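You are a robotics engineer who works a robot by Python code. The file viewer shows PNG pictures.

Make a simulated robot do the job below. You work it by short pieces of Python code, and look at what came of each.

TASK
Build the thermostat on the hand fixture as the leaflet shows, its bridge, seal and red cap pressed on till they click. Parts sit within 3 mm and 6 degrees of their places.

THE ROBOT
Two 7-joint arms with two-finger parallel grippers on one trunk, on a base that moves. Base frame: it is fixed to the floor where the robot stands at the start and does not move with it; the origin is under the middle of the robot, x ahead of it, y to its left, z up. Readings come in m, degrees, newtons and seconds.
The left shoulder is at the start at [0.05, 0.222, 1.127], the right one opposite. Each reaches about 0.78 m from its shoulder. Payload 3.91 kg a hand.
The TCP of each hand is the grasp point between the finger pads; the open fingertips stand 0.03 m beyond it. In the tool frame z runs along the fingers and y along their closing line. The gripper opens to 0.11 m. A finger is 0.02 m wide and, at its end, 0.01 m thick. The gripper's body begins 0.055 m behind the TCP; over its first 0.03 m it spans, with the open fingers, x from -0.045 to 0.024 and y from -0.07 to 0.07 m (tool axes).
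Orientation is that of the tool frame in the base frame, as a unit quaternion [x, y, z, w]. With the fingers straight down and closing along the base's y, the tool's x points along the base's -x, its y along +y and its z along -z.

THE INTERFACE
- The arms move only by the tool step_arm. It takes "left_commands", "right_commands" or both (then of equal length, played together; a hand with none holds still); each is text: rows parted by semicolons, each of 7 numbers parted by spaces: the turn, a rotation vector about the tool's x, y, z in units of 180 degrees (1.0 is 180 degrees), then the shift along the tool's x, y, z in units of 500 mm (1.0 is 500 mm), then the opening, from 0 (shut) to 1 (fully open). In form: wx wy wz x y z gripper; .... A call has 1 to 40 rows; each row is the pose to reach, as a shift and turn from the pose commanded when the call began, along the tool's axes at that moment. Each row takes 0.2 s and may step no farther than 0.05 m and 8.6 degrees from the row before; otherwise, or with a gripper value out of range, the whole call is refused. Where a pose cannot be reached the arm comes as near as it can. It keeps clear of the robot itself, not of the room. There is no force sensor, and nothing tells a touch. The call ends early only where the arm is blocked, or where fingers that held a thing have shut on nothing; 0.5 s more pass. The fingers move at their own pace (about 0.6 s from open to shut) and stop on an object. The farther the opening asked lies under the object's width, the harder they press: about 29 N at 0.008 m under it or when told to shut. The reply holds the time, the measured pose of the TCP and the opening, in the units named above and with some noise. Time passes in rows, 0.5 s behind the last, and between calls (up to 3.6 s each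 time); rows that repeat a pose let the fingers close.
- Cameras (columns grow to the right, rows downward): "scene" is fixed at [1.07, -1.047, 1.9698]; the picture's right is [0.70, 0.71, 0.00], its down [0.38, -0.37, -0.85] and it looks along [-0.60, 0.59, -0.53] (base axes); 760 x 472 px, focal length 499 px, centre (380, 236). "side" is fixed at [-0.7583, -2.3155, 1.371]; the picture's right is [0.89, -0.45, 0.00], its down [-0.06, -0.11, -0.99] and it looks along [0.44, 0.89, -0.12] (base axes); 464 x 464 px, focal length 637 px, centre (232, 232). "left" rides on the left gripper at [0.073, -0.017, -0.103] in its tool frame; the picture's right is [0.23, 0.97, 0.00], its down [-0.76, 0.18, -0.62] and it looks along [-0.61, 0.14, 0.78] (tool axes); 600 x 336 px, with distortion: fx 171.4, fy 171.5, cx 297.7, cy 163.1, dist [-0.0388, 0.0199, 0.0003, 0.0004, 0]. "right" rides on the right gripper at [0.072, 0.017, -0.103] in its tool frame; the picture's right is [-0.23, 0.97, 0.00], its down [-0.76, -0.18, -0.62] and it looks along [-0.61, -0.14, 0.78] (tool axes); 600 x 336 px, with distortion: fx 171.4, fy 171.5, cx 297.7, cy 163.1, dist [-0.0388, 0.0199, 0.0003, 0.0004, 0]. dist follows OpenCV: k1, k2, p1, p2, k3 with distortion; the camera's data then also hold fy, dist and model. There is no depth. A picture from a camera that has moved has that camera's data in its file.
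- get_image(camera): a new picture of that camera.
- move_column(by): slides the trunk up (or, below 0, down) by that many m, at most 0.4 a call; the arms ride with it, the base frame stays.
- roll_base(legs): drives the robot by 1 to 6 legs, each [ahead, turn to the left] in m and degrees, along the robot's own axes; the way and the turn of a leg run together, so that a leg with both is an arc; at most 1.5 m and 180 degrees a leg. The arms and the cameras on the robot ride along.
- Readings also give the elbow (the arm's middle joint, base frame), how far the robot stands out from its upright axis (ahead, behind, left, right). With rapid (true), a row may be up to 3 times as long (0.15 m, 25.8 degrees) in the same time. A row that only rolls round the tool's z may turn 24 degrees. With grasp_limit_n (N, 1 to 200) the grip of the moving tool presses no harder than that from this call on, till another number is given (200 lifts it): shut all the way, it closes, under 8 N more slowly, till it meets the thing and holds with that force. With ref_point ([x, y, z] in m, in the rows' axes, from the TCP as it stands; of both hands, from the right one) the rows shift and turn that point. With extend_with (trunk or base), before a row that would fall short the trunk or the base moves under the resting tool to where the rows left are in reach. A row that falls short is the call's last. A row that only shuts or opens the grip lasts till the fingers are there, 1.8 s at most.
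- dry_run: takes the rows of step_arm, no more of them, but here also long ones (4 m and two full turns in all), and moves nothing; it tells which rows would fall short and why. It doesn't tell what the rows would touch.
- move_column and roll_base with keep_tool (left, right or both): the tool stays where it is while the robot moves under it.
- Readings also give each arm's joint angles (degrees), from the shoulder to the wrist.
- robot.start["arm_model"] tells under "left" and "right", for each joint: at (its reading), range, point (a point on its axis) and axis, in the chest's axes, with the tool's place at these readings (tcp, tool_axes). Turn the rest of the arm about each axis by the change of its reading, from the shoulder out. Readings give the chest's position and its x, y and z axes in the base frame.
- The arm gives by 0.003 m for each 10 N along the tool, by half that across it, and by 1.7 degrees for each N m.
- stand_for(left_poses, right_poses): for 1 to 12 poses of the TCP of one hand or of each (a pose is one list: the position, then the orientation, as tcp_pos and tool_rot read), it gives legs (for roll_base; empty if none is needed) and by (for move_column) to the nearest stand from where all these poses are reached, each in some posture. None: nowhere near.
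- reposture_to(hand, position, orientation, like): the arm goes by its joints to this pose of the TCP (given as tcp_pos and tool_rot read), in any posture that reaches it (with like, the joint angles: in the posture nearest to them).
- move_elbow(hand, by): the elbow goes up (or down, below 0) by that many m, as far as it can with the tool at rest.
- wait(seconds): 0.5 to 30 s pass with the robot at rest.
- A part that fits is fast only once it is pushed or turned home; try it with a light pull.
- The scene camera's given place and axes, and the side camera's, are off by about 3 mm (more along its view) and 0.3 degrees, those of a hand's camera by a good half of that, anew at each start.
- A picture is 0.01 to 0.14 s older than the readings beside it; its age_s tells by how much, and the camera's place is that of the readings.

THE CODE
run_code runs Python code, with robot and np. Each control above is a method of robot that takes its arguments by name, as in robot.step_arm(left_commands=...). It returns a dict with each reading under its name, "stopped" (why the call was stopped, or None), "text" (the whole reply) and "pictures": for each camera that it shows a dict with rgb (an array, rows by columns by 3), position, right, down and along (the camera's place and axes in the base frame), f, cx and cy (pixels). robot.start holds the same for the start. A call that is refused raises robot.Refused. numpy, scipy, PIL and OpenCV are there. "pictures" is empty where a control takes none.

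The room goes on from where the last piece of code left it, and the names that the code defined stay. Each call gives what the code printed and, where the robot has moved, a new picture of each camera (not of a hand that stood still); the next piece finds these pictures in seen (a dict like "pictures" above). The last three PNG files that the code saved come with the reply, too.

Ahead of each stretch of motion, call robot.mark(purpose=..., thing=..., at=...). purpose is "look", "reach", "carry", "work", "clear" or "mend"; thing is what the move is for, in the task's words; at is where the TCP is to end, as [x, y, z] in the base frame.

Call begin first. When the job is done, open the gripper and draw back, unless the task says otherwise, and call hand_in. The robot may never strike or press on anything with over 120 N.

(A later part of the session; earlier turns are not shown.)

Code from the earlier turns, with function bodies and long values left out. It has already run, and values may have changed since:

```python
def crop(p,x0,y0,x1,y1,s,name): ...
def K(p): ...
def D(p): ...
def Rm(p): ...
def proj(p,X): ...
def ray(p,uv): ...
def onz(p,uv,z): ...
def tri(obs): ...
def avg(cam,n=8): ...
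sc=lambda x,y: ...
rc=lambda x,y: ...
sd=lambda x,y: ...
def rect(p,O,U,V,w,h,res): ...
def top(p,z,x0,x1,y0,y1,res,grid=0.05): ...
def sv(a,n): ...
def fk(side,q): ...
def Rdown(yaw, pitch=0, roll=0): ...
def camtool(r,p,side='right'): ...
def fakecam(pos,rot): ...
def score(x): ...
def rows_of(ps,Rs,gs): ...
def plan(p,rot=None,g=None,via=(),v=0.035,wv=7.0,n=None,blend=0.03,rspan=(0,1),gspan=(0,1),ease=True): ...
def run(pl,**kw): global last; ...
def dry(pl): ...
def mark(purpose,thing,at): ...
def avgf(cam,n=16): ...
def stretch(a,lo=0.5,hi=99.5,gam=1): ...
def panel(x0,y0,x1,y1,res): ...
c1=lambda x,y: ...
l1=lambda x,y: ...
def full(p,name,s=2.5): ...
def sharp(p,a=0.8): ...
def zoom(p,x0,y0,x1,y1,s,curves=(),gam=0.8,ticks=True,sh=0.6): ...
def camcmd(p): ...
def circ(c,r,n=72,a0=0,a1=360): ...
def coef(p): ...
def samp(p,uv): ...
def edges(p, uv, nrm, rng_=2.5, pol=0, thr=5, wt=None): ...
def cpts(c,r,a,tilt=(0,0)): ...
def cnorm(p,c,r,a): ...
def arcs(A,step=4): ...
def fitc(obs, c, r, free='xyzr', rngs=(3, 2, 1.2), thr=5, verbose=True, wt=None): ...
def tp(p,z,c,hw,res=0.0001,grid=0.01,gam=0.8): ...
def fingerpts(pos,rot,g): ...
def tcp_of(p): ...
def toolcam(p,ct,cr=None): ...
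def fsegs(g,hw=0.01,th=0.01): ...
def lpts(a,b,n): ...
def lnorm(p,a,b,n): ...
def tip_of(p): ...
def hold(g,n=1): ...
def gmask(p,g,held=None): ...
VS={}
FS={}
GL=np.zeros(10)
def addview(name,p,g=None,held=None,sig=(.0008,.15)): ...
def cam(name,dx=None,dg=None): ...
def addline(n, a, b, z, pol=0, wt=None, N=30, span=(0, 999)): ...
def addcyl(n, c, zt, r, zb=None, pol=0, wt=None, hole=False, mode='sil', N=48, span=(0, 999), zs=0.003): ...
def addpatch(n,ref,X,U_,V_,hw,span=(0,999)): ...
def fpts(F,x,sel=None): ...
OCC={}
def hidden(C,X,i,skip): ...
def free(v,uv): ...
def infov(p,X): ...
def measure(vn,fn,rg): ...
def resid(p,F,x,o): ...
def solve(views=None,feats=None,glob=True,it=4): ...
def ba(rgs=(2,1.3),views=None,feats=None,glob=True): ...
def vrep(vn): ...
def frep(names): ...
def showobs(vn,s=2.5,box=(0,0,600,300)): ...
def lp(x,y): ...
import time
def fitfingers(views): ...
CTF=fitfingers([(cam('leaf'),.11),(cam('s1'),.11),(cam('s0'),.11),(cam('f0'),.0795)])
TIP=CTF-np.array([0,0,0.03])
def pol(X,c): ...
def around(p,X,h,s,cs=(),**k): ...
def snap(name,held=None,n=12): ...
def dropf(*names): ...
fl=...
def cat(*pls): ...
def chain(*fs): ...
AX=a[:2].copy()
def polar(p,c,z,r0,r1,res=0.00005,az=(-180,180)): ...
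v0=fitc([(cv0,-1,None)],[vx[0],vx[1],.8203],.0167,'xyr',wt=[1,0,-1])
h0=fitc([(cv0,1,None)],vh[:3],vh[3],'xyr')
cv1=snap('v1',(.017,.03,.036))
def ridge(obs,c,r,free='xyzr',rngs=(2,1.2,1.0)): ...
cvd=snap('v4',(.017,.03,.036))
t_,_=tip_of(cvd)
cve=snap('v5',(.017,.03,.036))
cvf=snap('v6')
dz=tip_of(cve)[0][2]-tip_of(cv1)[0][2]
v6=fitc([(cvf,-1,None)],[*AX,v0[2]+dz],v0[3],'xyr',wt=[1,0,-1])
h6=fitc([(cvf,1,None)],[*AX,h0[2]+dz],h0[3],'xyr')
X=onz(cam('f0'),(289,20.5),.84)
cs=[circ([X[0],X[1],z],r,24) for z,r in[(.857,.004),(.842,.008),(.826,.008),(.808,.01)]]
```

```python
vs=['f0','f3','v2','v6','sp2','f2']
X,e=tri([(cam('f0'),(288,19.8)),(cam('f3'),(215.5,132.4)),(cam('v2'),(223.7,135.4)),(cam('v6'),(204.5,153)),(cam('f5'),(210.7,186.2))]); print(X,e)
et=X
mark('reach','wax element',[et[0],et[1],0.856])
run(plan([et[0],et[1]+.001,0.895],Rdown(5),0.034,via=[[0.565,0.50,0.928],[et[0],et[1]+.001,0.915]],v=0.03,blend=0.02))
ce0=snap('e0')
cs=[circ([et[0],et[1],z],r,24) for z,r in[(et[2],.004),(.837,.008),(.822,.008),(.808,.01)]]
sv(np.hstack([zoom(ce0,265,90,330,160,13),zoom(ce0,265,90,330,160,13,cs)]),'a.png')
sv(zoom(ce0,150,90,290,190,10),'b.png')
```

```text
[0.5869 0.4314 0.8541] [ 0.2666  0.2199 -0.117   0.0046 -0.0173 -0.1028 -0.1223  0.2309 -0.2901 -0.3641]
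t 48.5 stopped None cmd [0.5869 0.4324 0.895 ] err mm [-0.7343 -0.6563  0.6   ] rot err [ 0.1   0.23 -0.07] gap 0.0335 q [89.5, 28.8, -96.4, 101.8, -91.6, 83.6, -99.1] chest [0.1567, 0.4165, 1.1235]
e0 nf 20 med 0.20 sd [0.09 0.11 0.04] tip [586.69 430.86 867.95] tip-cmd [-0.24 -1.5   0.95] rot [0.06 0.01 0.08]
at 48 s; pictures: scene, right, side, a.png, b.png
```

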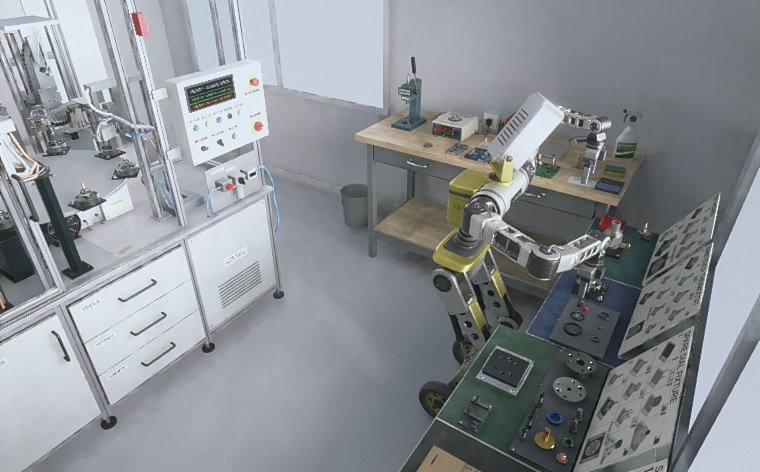

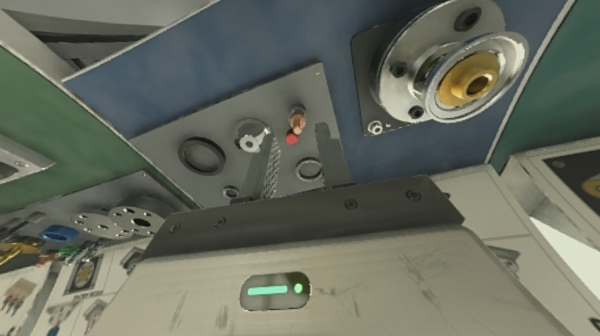

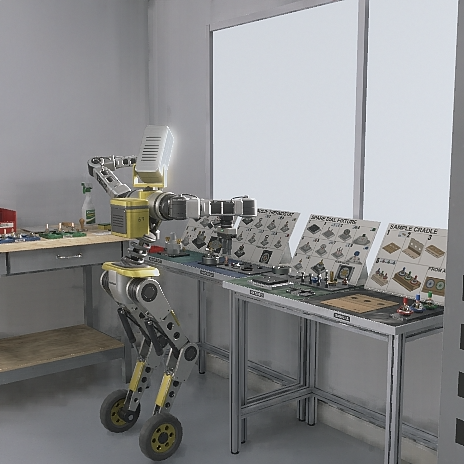

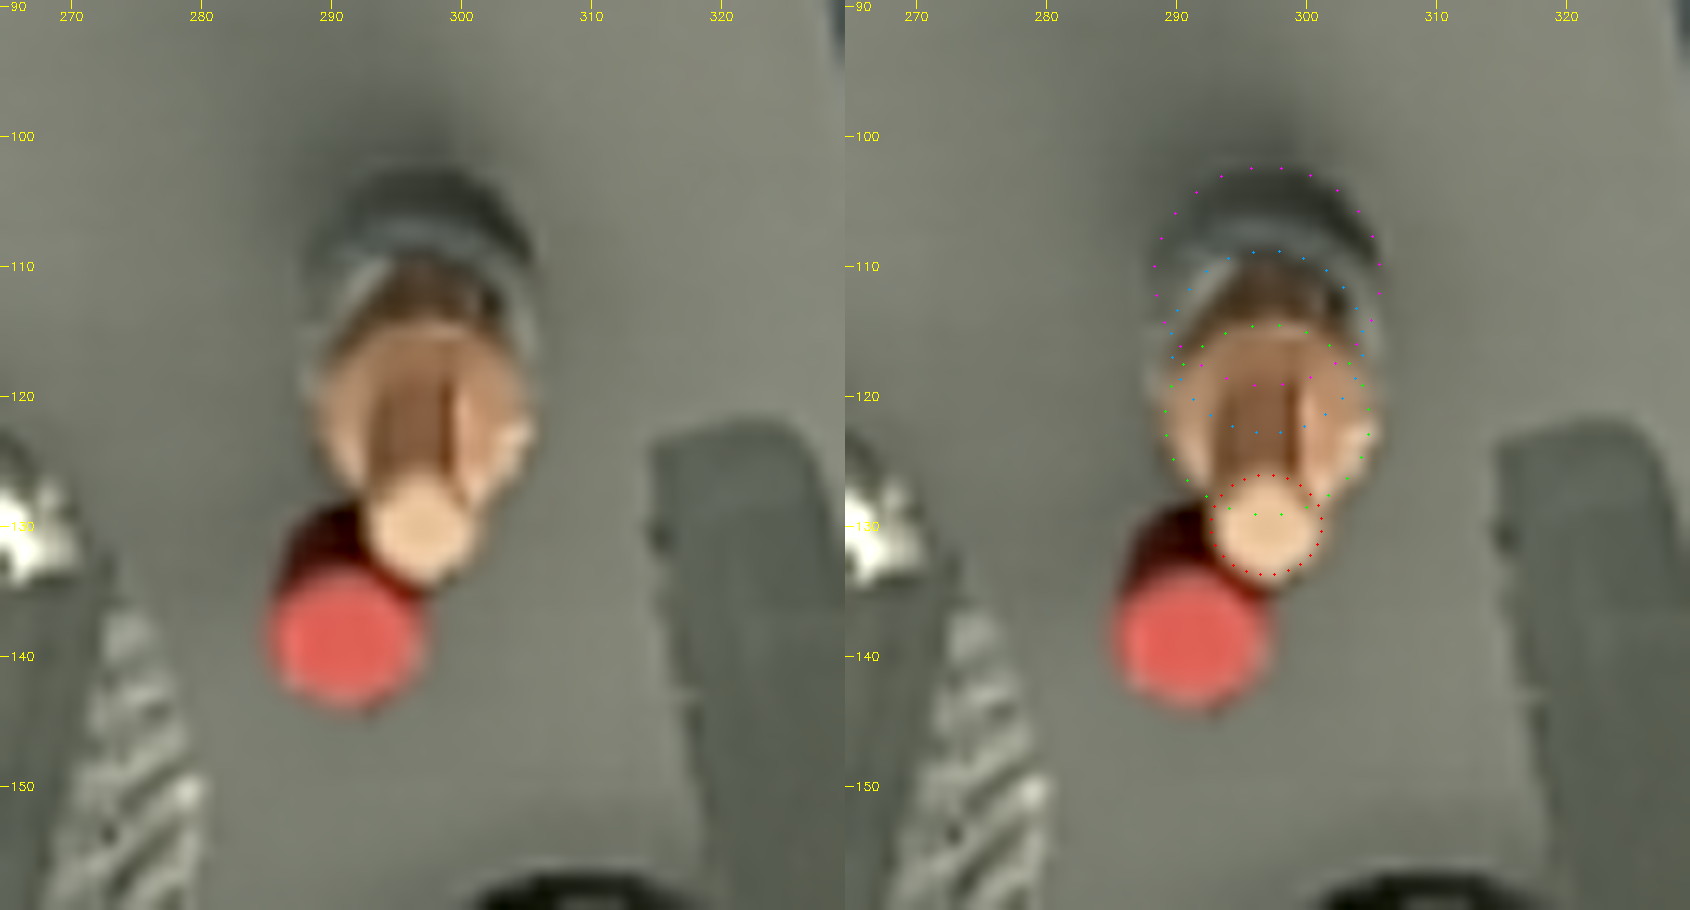

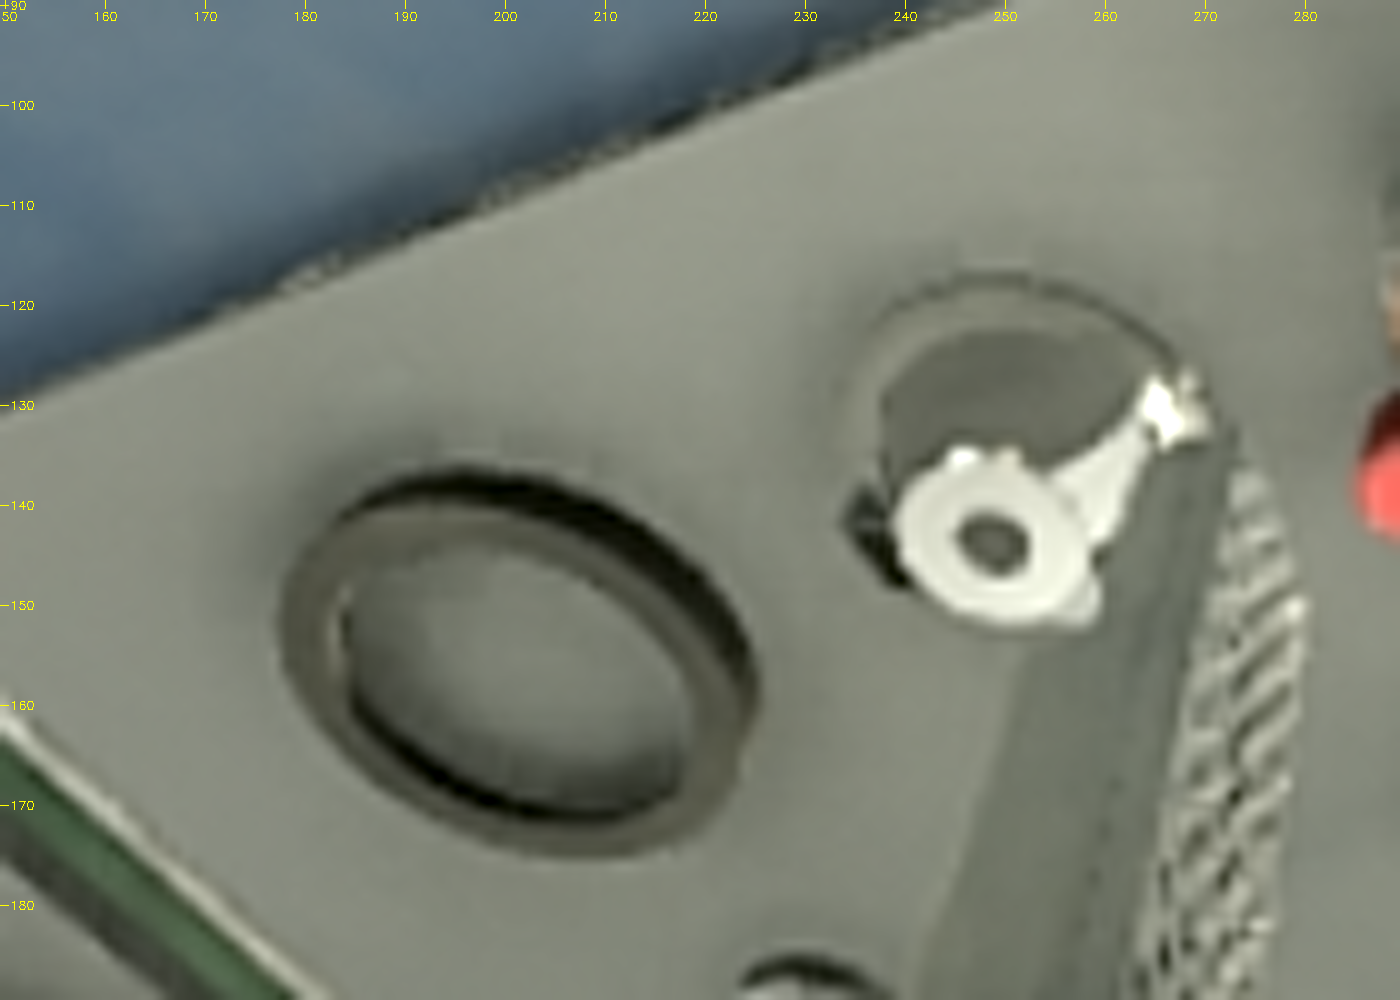

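```python
OCC['asm']=(*AX,.028,.868,.884,OCC['asm'][5])
def gba():
    global CTF,TIP
    t0=time.time(); ba((1.3,)); print('ba',round(time.time()-t0,1),GL*1000)
gba()
for v in list(VS)[-8:]: vrep(v)
frep([f for f in FS if f[:2] in('di','ca','se','tr')])
ce0=cam('e0'); cvf=cam('v6')
print('valve disc'); v6=fitc([(cvf,-1,None),(ce0,-1,None)],v6[:3],v6[3],wt=[1,0,-1])
print('valve hole'); h6=fitc([(cvf,1,None),(ce0,1,None)],h6[:3],h6[3])
print('flange'); fa=fitc([(cvf,-1,[(-25,30)]),(ce0,-1,[(20,100)]),(cam('f7'),-1,[(-90,40)]),(cam('v2'),-1,[(0,40)])],[*AX,.878],fl[3])
print('pin'); ep=fitc([(ce0,-1,None),(cam('f0'),-1,None),(cam('v6'),-1,None),(cam('v2'),-1,None),(cam('f3'),-1,None)],et,.004,rngs=(1.5,1.2))
print('body'); eb=fitc([(ce0,-1,[(50,310)]),(cam('f0'),-1,None),(cam('f2'),-1,None),(cam('v6'),-1,[(20,200)]),(cam('f3'),-1,[(20,200)]),(cam('sp2'),-1,[(-100,60)])],[et[0],et[1],.837],.008,rngs=(1.5,1.2))
cs=[circ(v6[:3],v6[3],36),circ(fa[:3],fa[3]),circ(h6[:3],h6[3],24)]
sv(zoom(ce0,375,10,540,135,9,cs),'a.png')
```

```text
ba 4.9 [ 0.1147 -1.3678  0.4909  0.6825 -0.6568  2.113  -0.7019  0.1451  0.2452  0.098 ]
v0 nf 12 med 0.13 sd [0.32 0.32 0.27] tip [697.76 278.69 845.33] tip-cmd [ 1.36 -0.31  0.33] rot [0.1  0.07 0.04]
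v1 nf 11 med 0.16 sd [0.32 0.3  0.28] tip [696.4  278.27 824.06] tip-cmd [ 0.6  -0.63  0.36] rot [0.1  0.11 0.03]
v2 nf 27 med 0.15 sd [0.2  0.22 0.18] tip [573.03 523.55 906.27] tip-cmd [0.03 0.55 0.27] rot [-0.    0.08  0.04]
v3 nf 28 med 0.13 sd [0.21 0.23 0.19] tip [557.56 552.03 890.36] tip-cmd [ 0.16 -0.17  0.36] rot [0.09 0.1  0.12]
v4 nf 27 med 0.15 sd [0.21 0.23 0.19] tip [557.7  551.89 877.17] tip-cmd [ 0.7  -1.01  0.67] rot [0.06 0.09 0.1 ]
v5 nf 27 med 0.14 sd [0.21 0.23 0.19] tip [557.16 552.5  877.27] tip-cmd [ 0.86 -0.8   0.27] rot [0.04 0.09 0.08]
v6 nf 24 med 0.15 sd [0.21 0.24 0.19] tip [556.83 552.54 896.66] tip-cmd [ 0.53 -0.26 -0.34] rot [0.09 0.07 0.12]
e0 nf 20 med 0.17 sd [0.2  0.22 0.18] tip [587.05 431.16 867.59] tip-cmd [ 0.11 -1.2   0.59] rot [ 0.1  -0.02  0.08]
trayF [  0.9    0.92 808.58] sd [0.73 0.81 0.87] 21 [('sp6', 0.13), ('v2', 0.11), ('v3', 0.14), ('v4', 0.17), ('v5', 0.14), ('v6', 0.11), ('e0', 0.16)]
trayL [ -1.62  -1.18 807.55] sd [0.78 0.81 0.85] 25 [('v1', 0.08), ('v2', 0.18), ('v3', 0.05), ('v4', 0.08), ('v5', 0.08), ('v6', 0.07), ('e0', 0.24)]
trayB [ -4.2   -0.56 807.43] sd [0.9  0.83 1.  ] 12 [('f3', 0.13), ('sp0', 0.14), ('sp1', 0.14), ('sp2', 0.1), ('v0', 0.15), ('v1', 0.16), ('v2', 0.06)]
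cap [614.68 420.8  820.72   6.66  12.62] sd [0.73 0.8  0.86 0.05 0.28] 19 [('sp6', 0.11), ('v2', 0.11), ('v3', 0.12), ('v4', 0.13), ('v5', 0.13), ('v6', 0.18), ('e0', 0.12)]
sealo [630.7  295.36 817.08  30.09   8.42] sd [0.78 0.83 0.87 0.06 0.14] 25 [('v1', 0.18), ('v2', 0.08), ('v3', 0.12), ('v4', 0.09), ('v5', 0.13), ('v6', 0.08), ('e0', 0.12)]
discsix [614.36 565.91 806.62] sd [0.72 0.94 1.1 ] 3 [('f0', 0.0), ('f1', 0.01), ('f2', 0.01)]
disch0 [524.57 560.88 845.34   3.23   0.  ] sd [0.72 0.8  0.85 0.03 3.  ] 15 [('sp6', 0.17), ('v2', 0.18), ('v3', 0.22), ('v4', 0.17), ('v5', 0.31), ('v6', 0.23), ('e0', 0.22)]
disch1 [548.81 521.24 851.13   3.23   0.  ] sd [0.74 0.81 0.93 0.1  3.  ] 11 [('sp6', 0.43), ('v2', 0.62), ('v3', 0.34), ('v4', 0.28), ('v5', 0.64), ('v6', 0.67), ('e0', 0.38)]
disch2 [565.21 585.81 845.18   3.22   0.  ] sd [0.83 0.82 1.36 0.12 3.  ] 10 [('sp4', 0.12), ('sp5', 0.03), ('sp6', 0.11), ('v3', 0.15), ('v4', 0.11), ('v5', 0.24), ('v6', 0.05)]
disch3 [589.78 546.02 844.56   3.15   0.  ] sd [0.73 0.95 1.21 0.09 3.  ] 2 [('f0', 0.1), ('e0', 0.18)]
disc [557.29 552.96 837.18  45.54   0.  ] sd [0.72 0.79 0.85 0.06 3.  ] 20 [('sp6', 0.21), ('v2', 0.27), ('v3', 0.18), ('v4', 0.21), ('v5', 0.18), ('v6', 0.14), ('e0', 0.66)]
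valve disc
[556.59 552.83 873.34  16.53] [(90, 0.1), (71, 0.19)]
valve hole
[556.91 553.17 881.85   5.56] [(87, 0.19), (86, 0.11)]
flange
[557.53 552.78 876.75  27.53] [(14, 0.1), (20, 0.11), (31, 0.1), (10, 0.1)]
pin
[587.5  431.61 852.96   3.96] [(83, 0.21), (70, 0.62), (88, 0.2), (90, 0.37), (90, 0.33)]
body
[587.28 431.81 835.74   8.11] [(64, 0.28), (63, 0.23), (41, 0.23), (45, 0.19), (45, 0.11), (36, 0.42)]
at 48 s; pictures: a.png
```

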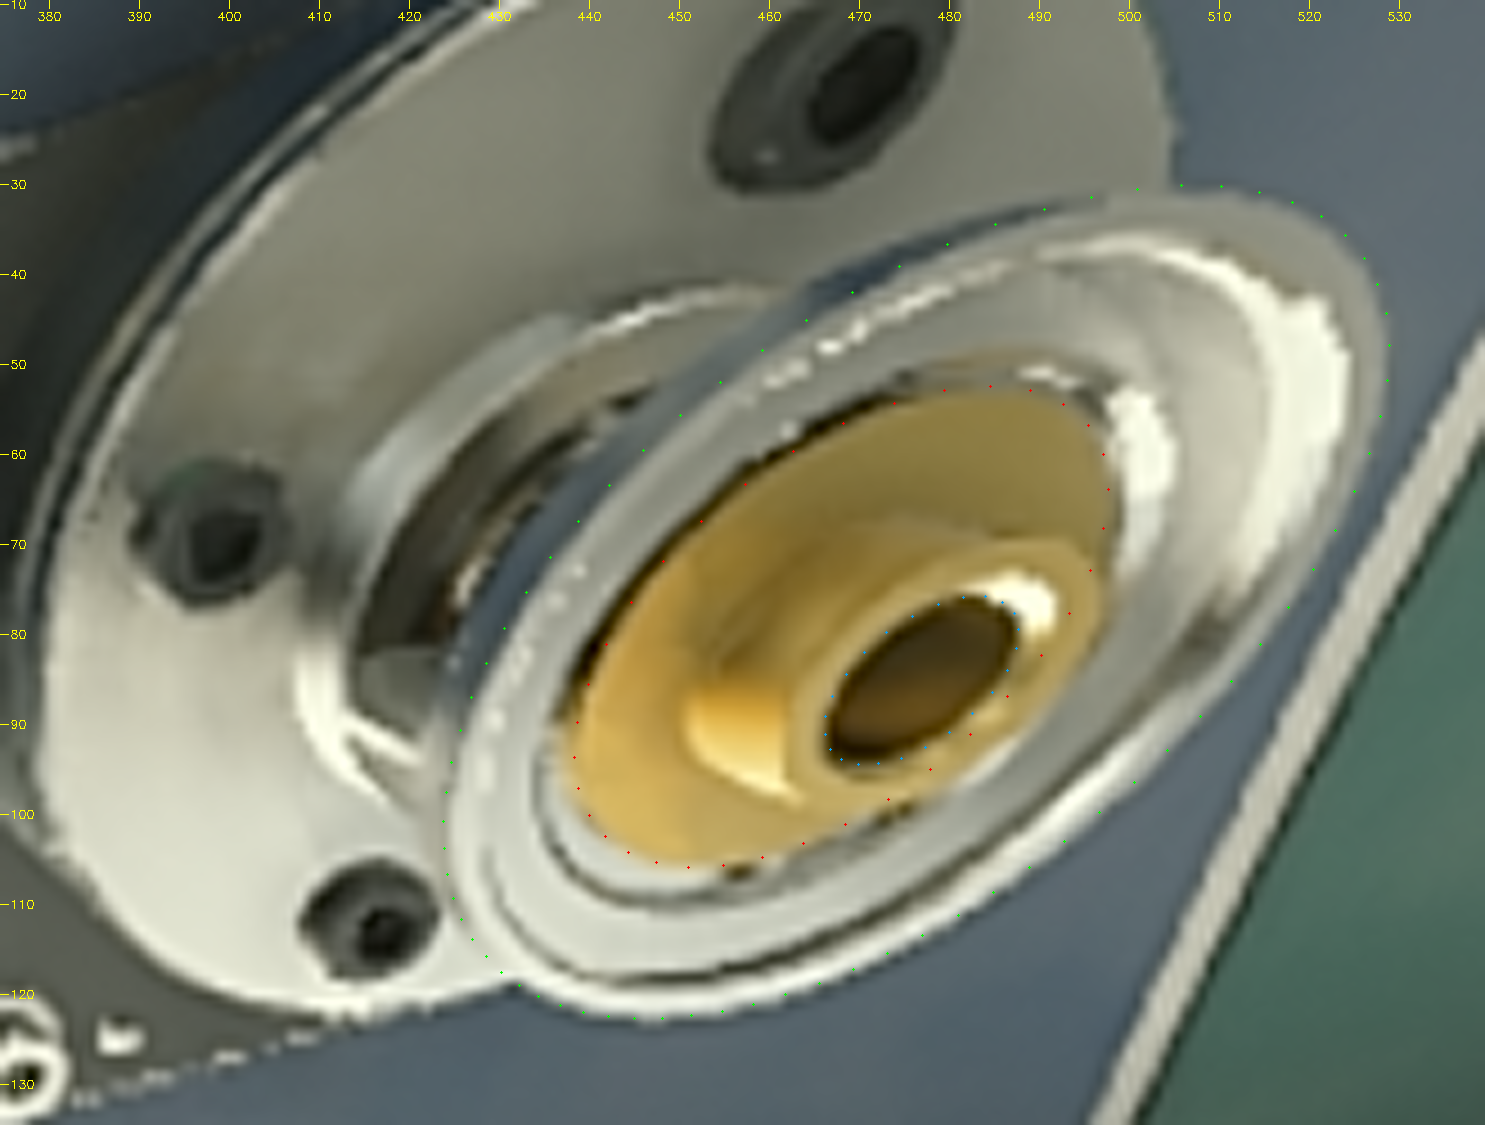

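```python
addcyl('disch1',(.5496,.5204),.8453,.0032,pol=1,N=20,mode='top',span=(2,999)); FS['disch1']['rg']=1.3
ba((1.3,1.3),[],['disch1'],False); frep(['disch1'])
run(chain(lambda:plan([0.5872,0.4329,0.8555],g=0.027,v=0.012),lambda:hold(0.0)),grasp_limit_n=12)
ce1=snap('e1',(.010,.004,.05))
ep0=fitc([(ce0,-1,None)],ep[:3],.004,'xyr',rngs=(1.5,1.2)); eb0=fitc([(ce0,-1,[(110,240)])],eb[:3],eb[3],'xy',rngs=(1.5,1.2))
ep1=fitc([(ce1,-1,None)],ep[:3],.004,'xyr',rngs=(2,1.2)); eb1=fitc([(ce1,-1,[(110,240)])],eb[:3],eb[3],'xy',rngs=(1.5,1.2))
cs=[circ(ep1[:3],ep1[3],24),circ(eb1[:3],eb1[3],24),circ([*eb1[:2],.822],eb1[3],24)]
sv(np.hstack([zoom(ce1,265,105,330,175,13),zoom(ce1,265,105,330,175,13,cs)]),'a.png')
```

```text
disch1 [549.57 520.42 845.38   3.21   0.  ] sd [0.13 0.1  0.27 0.07 3.  ] 11 [('sp6', 0.29), ('v2', 0.19), ('v3', 0.41), ('v4', 0.19), ('v5', 0.4), ('v6', 0.31), ('e0', 0.2)]
t 50.6 stopped None cmd [0.5872 0.4329 0.8555] err mm [-0.2 -0.5  0.6] rot err [-0.01  0.23 -0.07] gap 0.0152 q [85.4, 28.0, -98.8, 100.1, -95.7, 80.0, -99.3] chest [0.1568, 0.4165, 1.1235]
e1 nf 14 med 0.21 sd [0.1  0.09 0.05] tip [587.01 431.45 827.49] tip-cmd [-0.19 -1.45 -0.01] rot [0.03 0.09 0.12]
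[587.95 431.46 852.96   3.64] [(90, 0.15)]
[587.46 431.97 835.74   8.11] [(33, 0.18)]
[587.98 431.18 852.96   3.13] [(79, 0.13)]
[587.15 431.59 835.74   8.11] [(30, 0.26)]
at 51 s; pictures: scene, right, side, a.png
```

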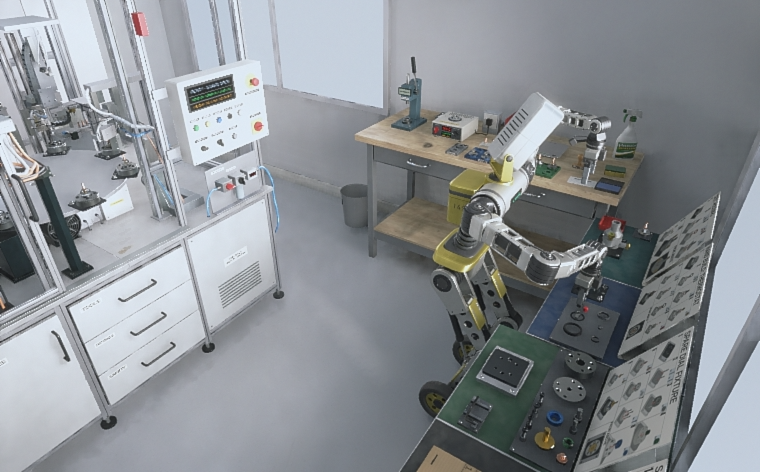

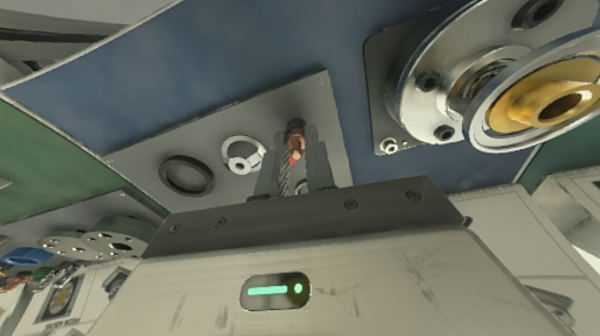

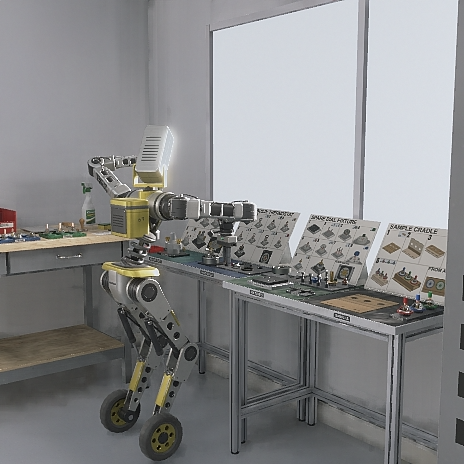

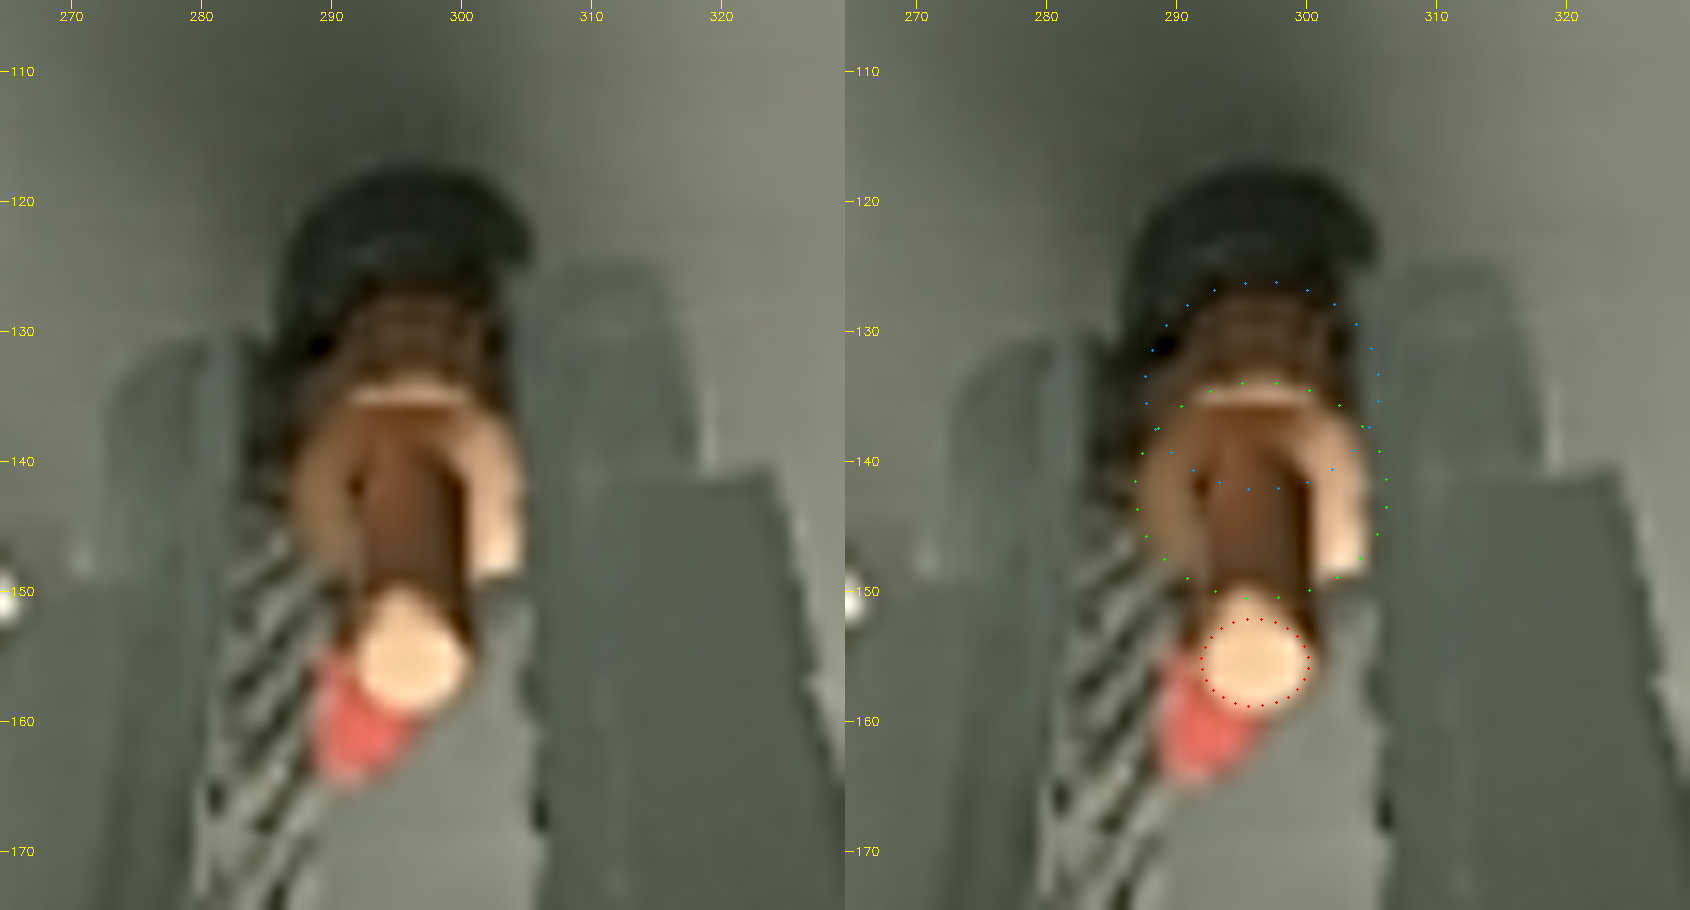

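```python
sv(zoom(ce1,400,0,600,165,7),'c.png')
mark('carry','wax element',[0.5565,0.5535,0.917])
run(plan([0.5564,0.5533,0.935],via=[[0.5872,0.4329,0.94],[0.5564,0.5533,0.948]],v=0.028,blend=0.035))
ce2=snap('e2',(.010,.004,.05)); t_,_=tip_of(ce2); d_=t_-tip_of(ce1)[0]
ep2=fitc([(ce2,-1,None)],ep1[:3]+d_,.0035,'xyr',rngs=(2,1.2)); eb2=fitc([(ce2,-1,[(110,240)])],eb1[:3]+d_,eb[3],'xy',rngs=(1.5,1.2))
vv=fitc([(ce2,-1,[(110,250)])],v6[:3],v6[3],'xy',wt=[1,0,-1])
cs=[circ(ep2[:3],ep2[3],24),circ(eb2[:3],eb2[3],24),circ(vv[:3],vv[3],36),circ([*v6[:2],.883],.009,24)]
L=avgf('left',8)
sv(np.hstack([zoom(ce2,265,95,330,175,11,cs),around(L,[*AX,.89],40,11,cs)]),'a.png')
```

```text
t 53.0 stopped None cmd [0.5564 0.5533 0.935 ] err mm [-0.1 -1.1  1.7] rot err [ 0.23 -0.1   0.04] gap 0.0151 q [92.4, 6.3, -92.2, 86.1, -87.6, 88.1, -92.6] chest [0.1568, 0.4165, 1.1235]
e2 nf 26 med 0.10 sd [0.1  0.16 0.06] tip [556.84 552.5  908.23] tip-cmd [ 0.44 -0.8   1.23] rot [ 0.18 -0.15  0.21]
[557.77 552.18 933.7    3.25] [(83, 0.11)]
[557.27 553.26 916.47   8.11] [(12, 0.17)]
[556.66 552.83 873.34  16.53] [(35, 0.09)]
at 53 s; pictures: scene, right, side, c.png, a.png
```

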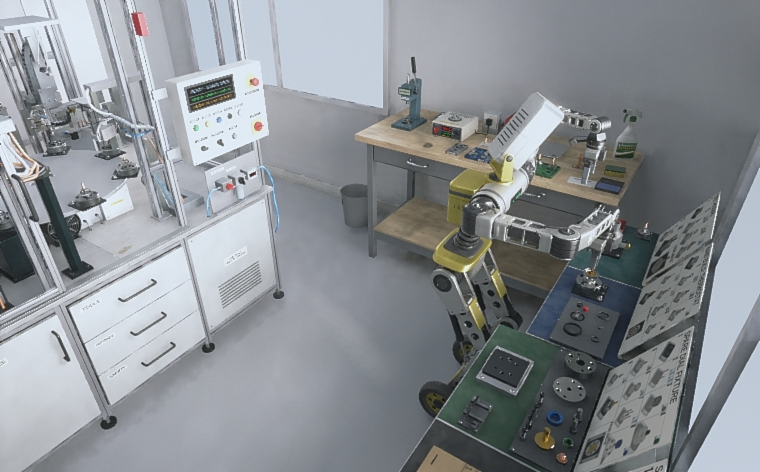

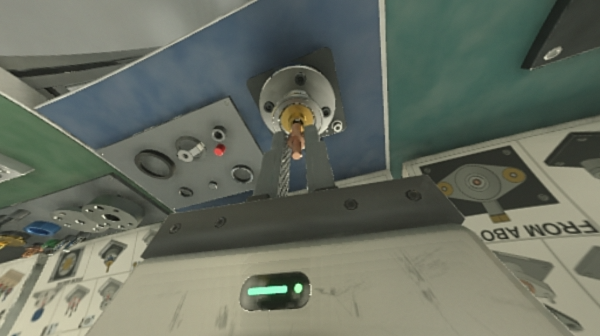

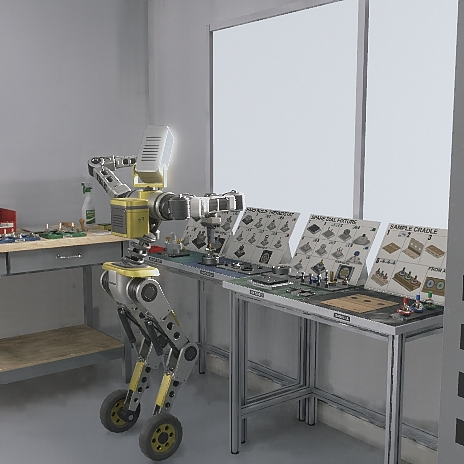

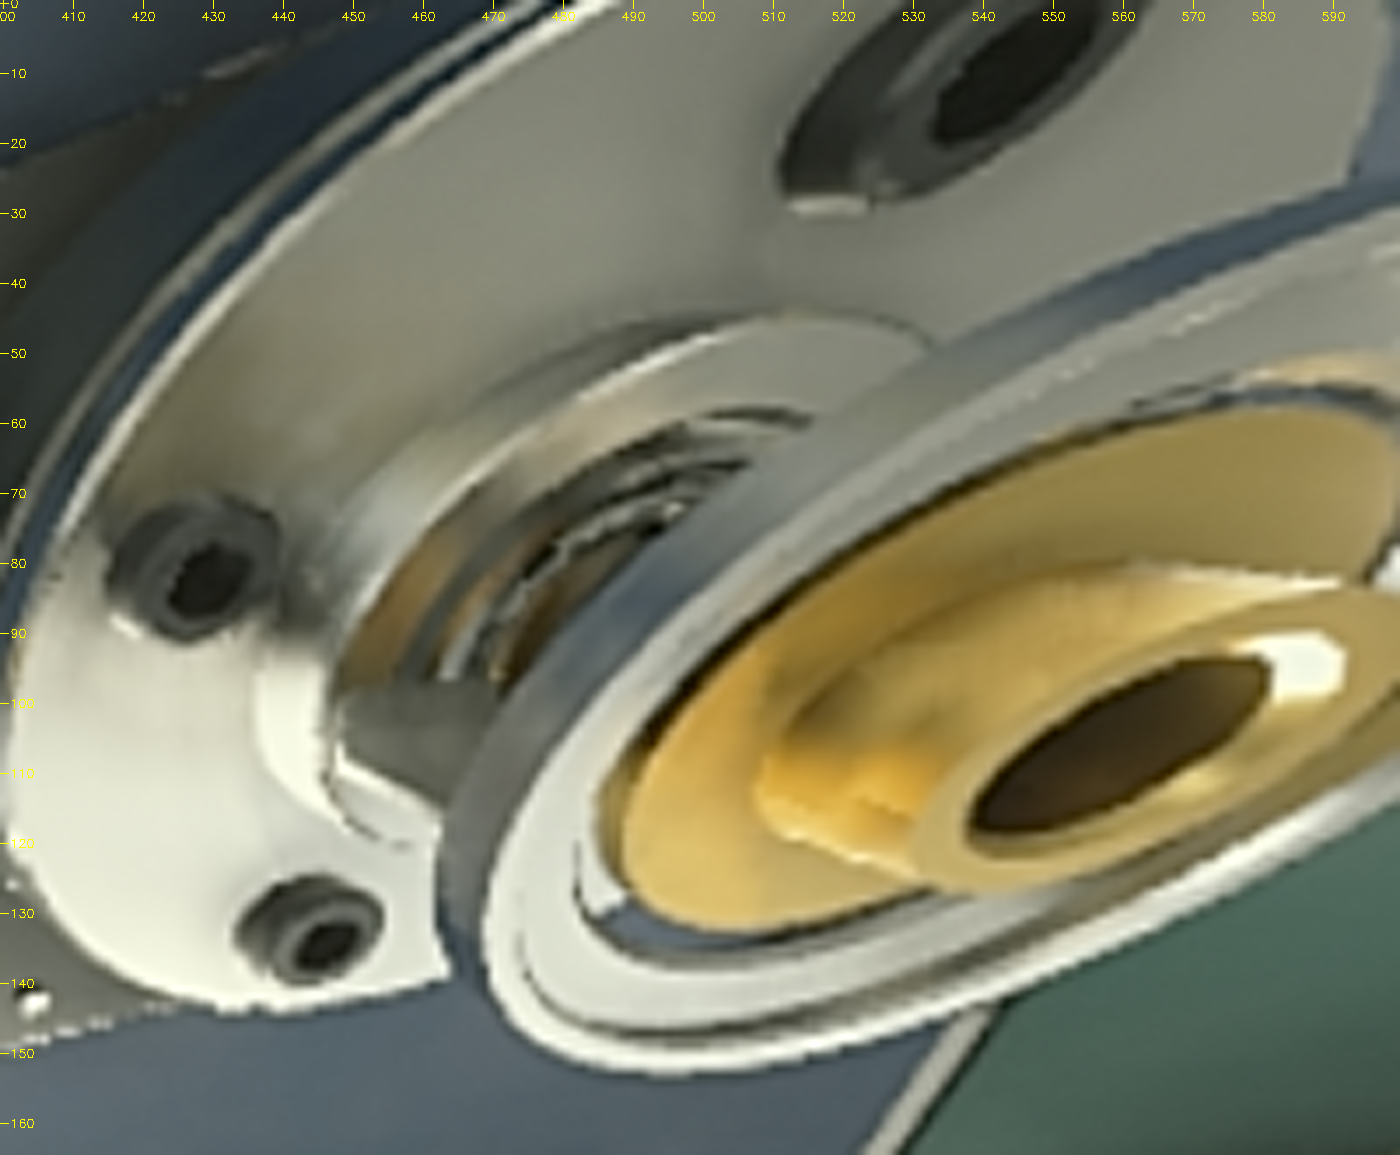

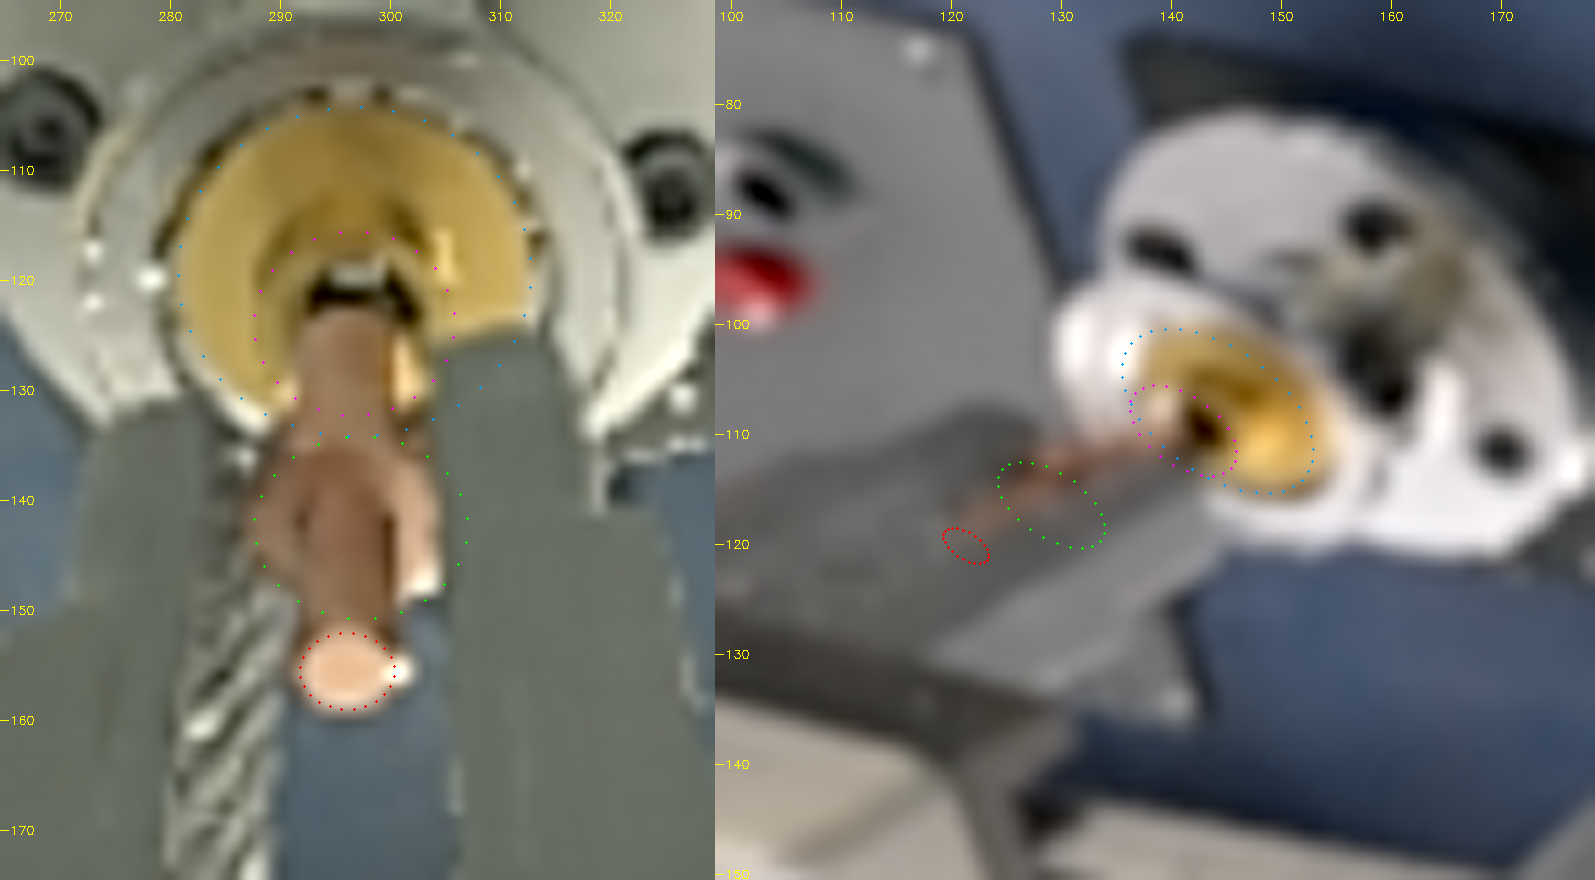

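```python
for uv in [(448.5,98.5),(448.5,107.5),(470,97),(463,114.5)]:
    print(uv,[pol(onz(ce1,uv,z),np.array([.5573,.55285])) for z in(.848,.851,.854,.858,.862)])
run(plan([0.5562,0.5539,0.9152],via=[[0.5562,0.5539,0.932]],v=0.0055,blend=0.001))
ce3=snap('e3',(.010,.004,.05)); t_,_=tip_of(ce3); d_=t_-tip_of(ce1)[0]
ep3=fitc([(ce3,-1,None)],ep1[:3]+d_,.0035,'xyr',rngs=(2,1.2)); print(ep3[:3]-ep1[:3]-d_)
vv=fitc([(ce3,-1,[(130,230)])],v6[:3],v6[3],'xy',wt=[1,0,-1])
cs=[circ(ep3[:3],ep3[3],24),circ(vv[:3],vv[3],36),circ([*v6[:2],.883],.009,24)]
sv(np.hstack([zoom(ce3,265,95,330,175,11),zoom(ce3,265,95,330,175,11,cs)]),'a.png')
```

```text
(448.5, 98.5) ['r 19.2 az -81.1 z 848.0', 'r 21.5 az -85.5 z 851.0', 'r 23.9 az -89.1 z 854.0', 'r 27.2 az -92.9 z 858.0', 'r 30.7 az -95.8 z 862.0']
(448.5, 107.5) ['r 18.9 az -60.9 z 848.0', 'r 20.6 az -67.9 z 851.0', 'r 22.5 az -73.8 z 854.0', 'r 25.4 az -80.3 z 858.0', 'r 28.5 az -85.3 z 862.0']
(470, 97) ['r 7.1 az -56.4 z 848.0', 'r 9.1 az -73.6 z 851.0', 'r 11.6 az -83.9 z 854.0', 'r 15.3 az -92.0 z 858.0', 'r 19.3 az -96.9 z 862.0']
(463, 114.5) ['r 16.5 az -17.0 z 848.0', 'r 16.0 az -28.6 z 851.0', 'r 16.3 az -40.3 z 854.0', 'r 17.6 az -54.5 z 858.0', 'r 19.9 az -66.2 z 862.0']
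t 54.2 stopped None cmd [0.5562 0.5539 0.9152] err mm [0.  1.  0.8] rot err [ 0.23 -0.1  -0.07] gap 0.0151 q [90.4, 6.0, -93.7, 85.7, -89.3, 86.2, -92.6] chest [0.1568, 0.4165, 1.1235]
e3 nf 28 med 0.11 sd [0.08 0.13 0.05] tip [556.93 553.66 887.82] tip-cmd [ 0.73 -0.24  0.62] rot [ 0.17 -0.13  0.17]
[557.9  553.36 913.29   3.23] [(80, 0.11)]
[-0. -0.  0.]
[556.64 552.93 873.34  16.53] [(25, 0.18)]
at 54 s; pictures: scene, right, side, a.png
```

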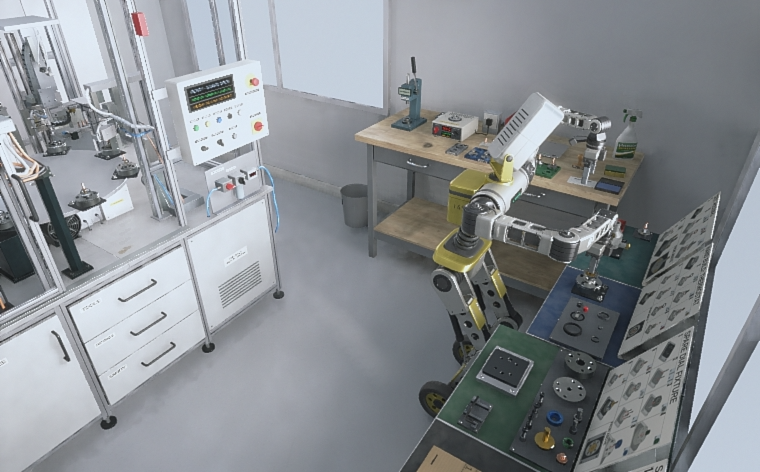

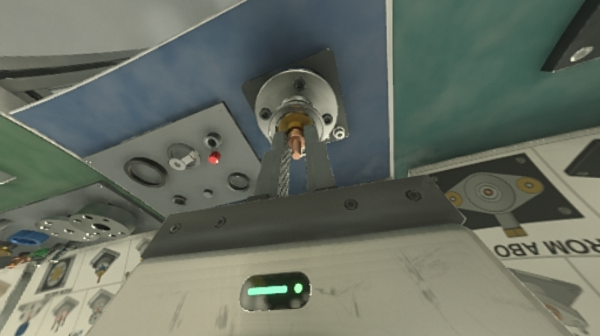

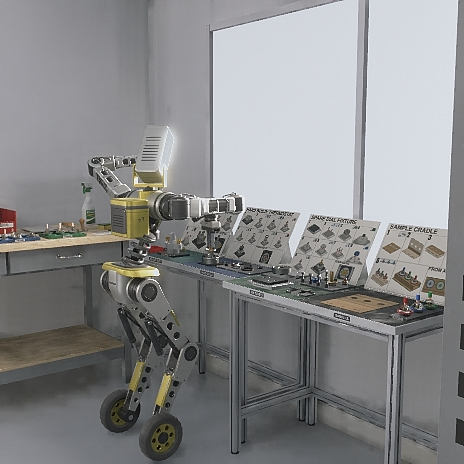

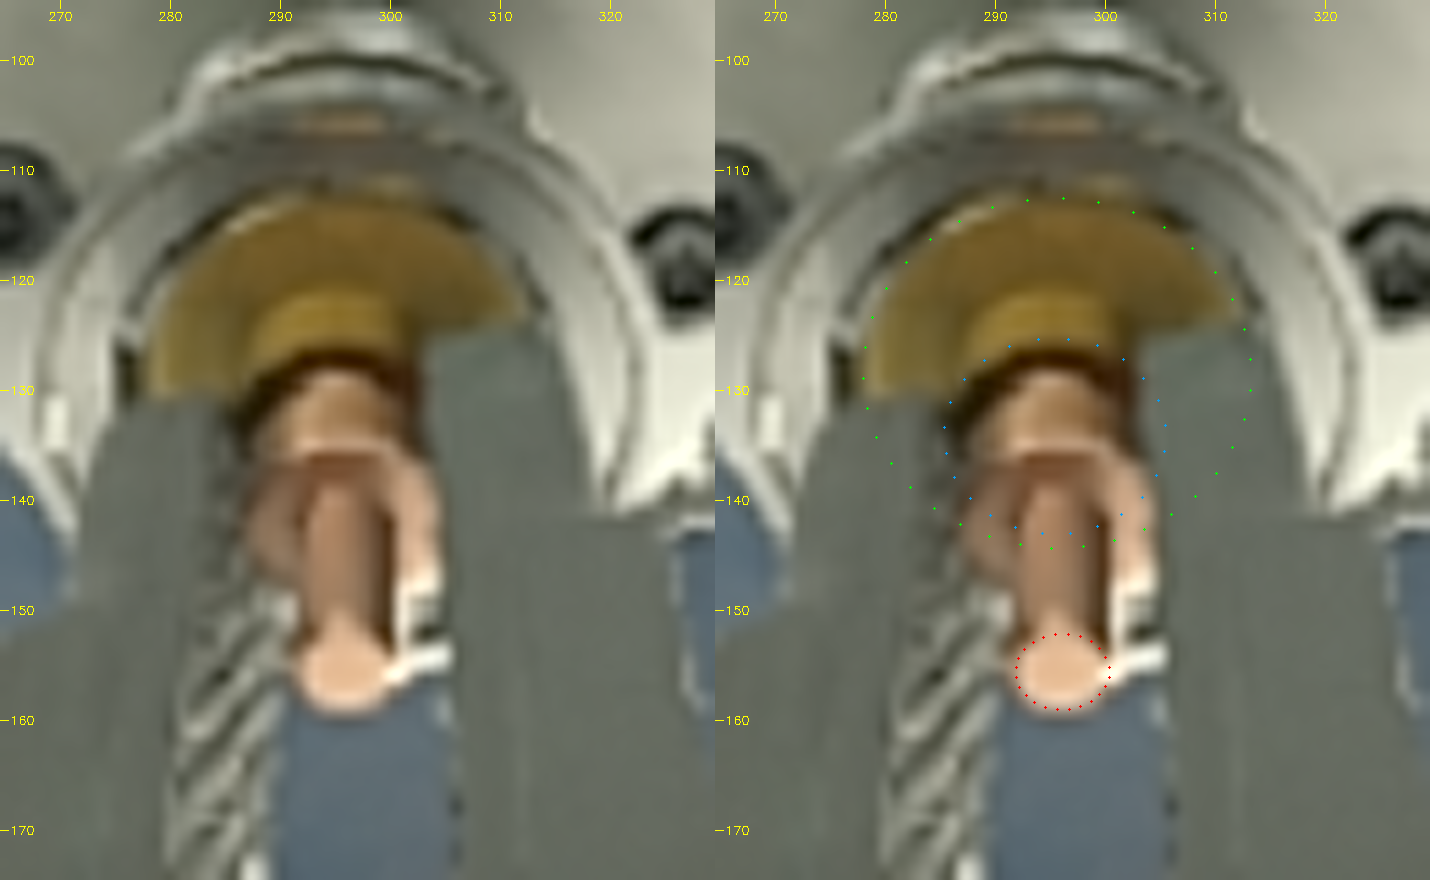

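```python
run(plan([0.5562,0.5534,0.9132],n=2))
ce4=snap('e4',(.010,.004,.05)); t_,_=tip_of(ce4); d_=t_-tip_of(ce1)[0]
ep4=fitc([(ce4,-1,None)],ep1[:3]+d_,.0035,'xyr',rngs=(2,1.2)); print((ep4[:3]-ep1[:3]-d_)*1000)
vv=fitc([(ce4,-1,[(130,230)])],v6[:3],v6[3],'xy',wt=[1,0,-1])
# bridge, from the pictures at hand
X,e=tri([(cam('f0'),(230.2,53.6)),(cam('e0'),(248.8,143.7)),(cam('f2'),(196,52.3)),(cam('sp0'),(327.7,16.7)),(cam('f3'),(191.8,146.2))]); print(X,e)
bh=fitc([(cam(v),1,None) for v in['f0','e0','e1','f2','sp0','sp2','v2']],X,.0047,rngs=(2,1.2))
bo=fitc([(cam(v),-1,None) for v in['f0','e0','e1','f2','sp0','sp2','v2','e3']],bh[:3],.0115,rngs=(2,1.2))
cs=[circ(bh[:3],bh[3],24),circ(bo[:3],bo[3],36),circ([*bo[:2],.810],.0235,48),circ([*bo[:2],.810],.0185,48)]
sv(np.vstack([np.hstack([around(cam(v),[*bo[:2],.82],h_,560//(2*h_),cs,gam=.7)[:540,:540] for v,h_ in vv]) for vv in([('f2',40),('sp2',40),('e1',28)],[('e0',28),('e4',20),('f5',20)])]),'a.png')
```

```text
t 54.9 stopped None cmd [0.5562 0.5534 0.9132] err mm [-0.4  0.2  0.1] rot err [ 0.23 -0.1   0.04] gap 0.0151 q [90.2, 6.3, -93.8, 86.0, -89.6, 86.0, -92.6] chest [0.1568, 0.4165, 1.1235]
e4 nf 27 med 0.10 sd [0.08 0.13 0.05] tip [556.86 552.36 885.55] tip-cmd [ 0.66 -1.04  0.35] rot [ 0.19 -0.16  0.2 ]
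[557.82 552.08 911.02   3.21] [(75, 0.13)]
[-0.0075 -0.0224  0.    ]
[556.6  552.81 873.34  16.53] [(25, 0.09)]
[0.6096 0.3719 0.829 ] [ 0.2974 -0.2581  0.0354  0.0095  0.148   0.407  -0.1003 -0.1136 -0.6818 -0.168 ]
[609.78 371.84 829.14   4.53] [(90, 0.2), (90, 0.2), (90, 0.11), (90, 0.16), (90, 0.1), (90, 0.19), (90, 0.35)]
[609.82 371.81 829.08  10.9 ] [(78, 0.2), (82, 0.25), (88, 0.21), (87, 0.26), (55, 0.1), (65, 0.12), (84, 0.11), (90, 0.15)]
at 55 s; pictures: scene, side, a.png
```

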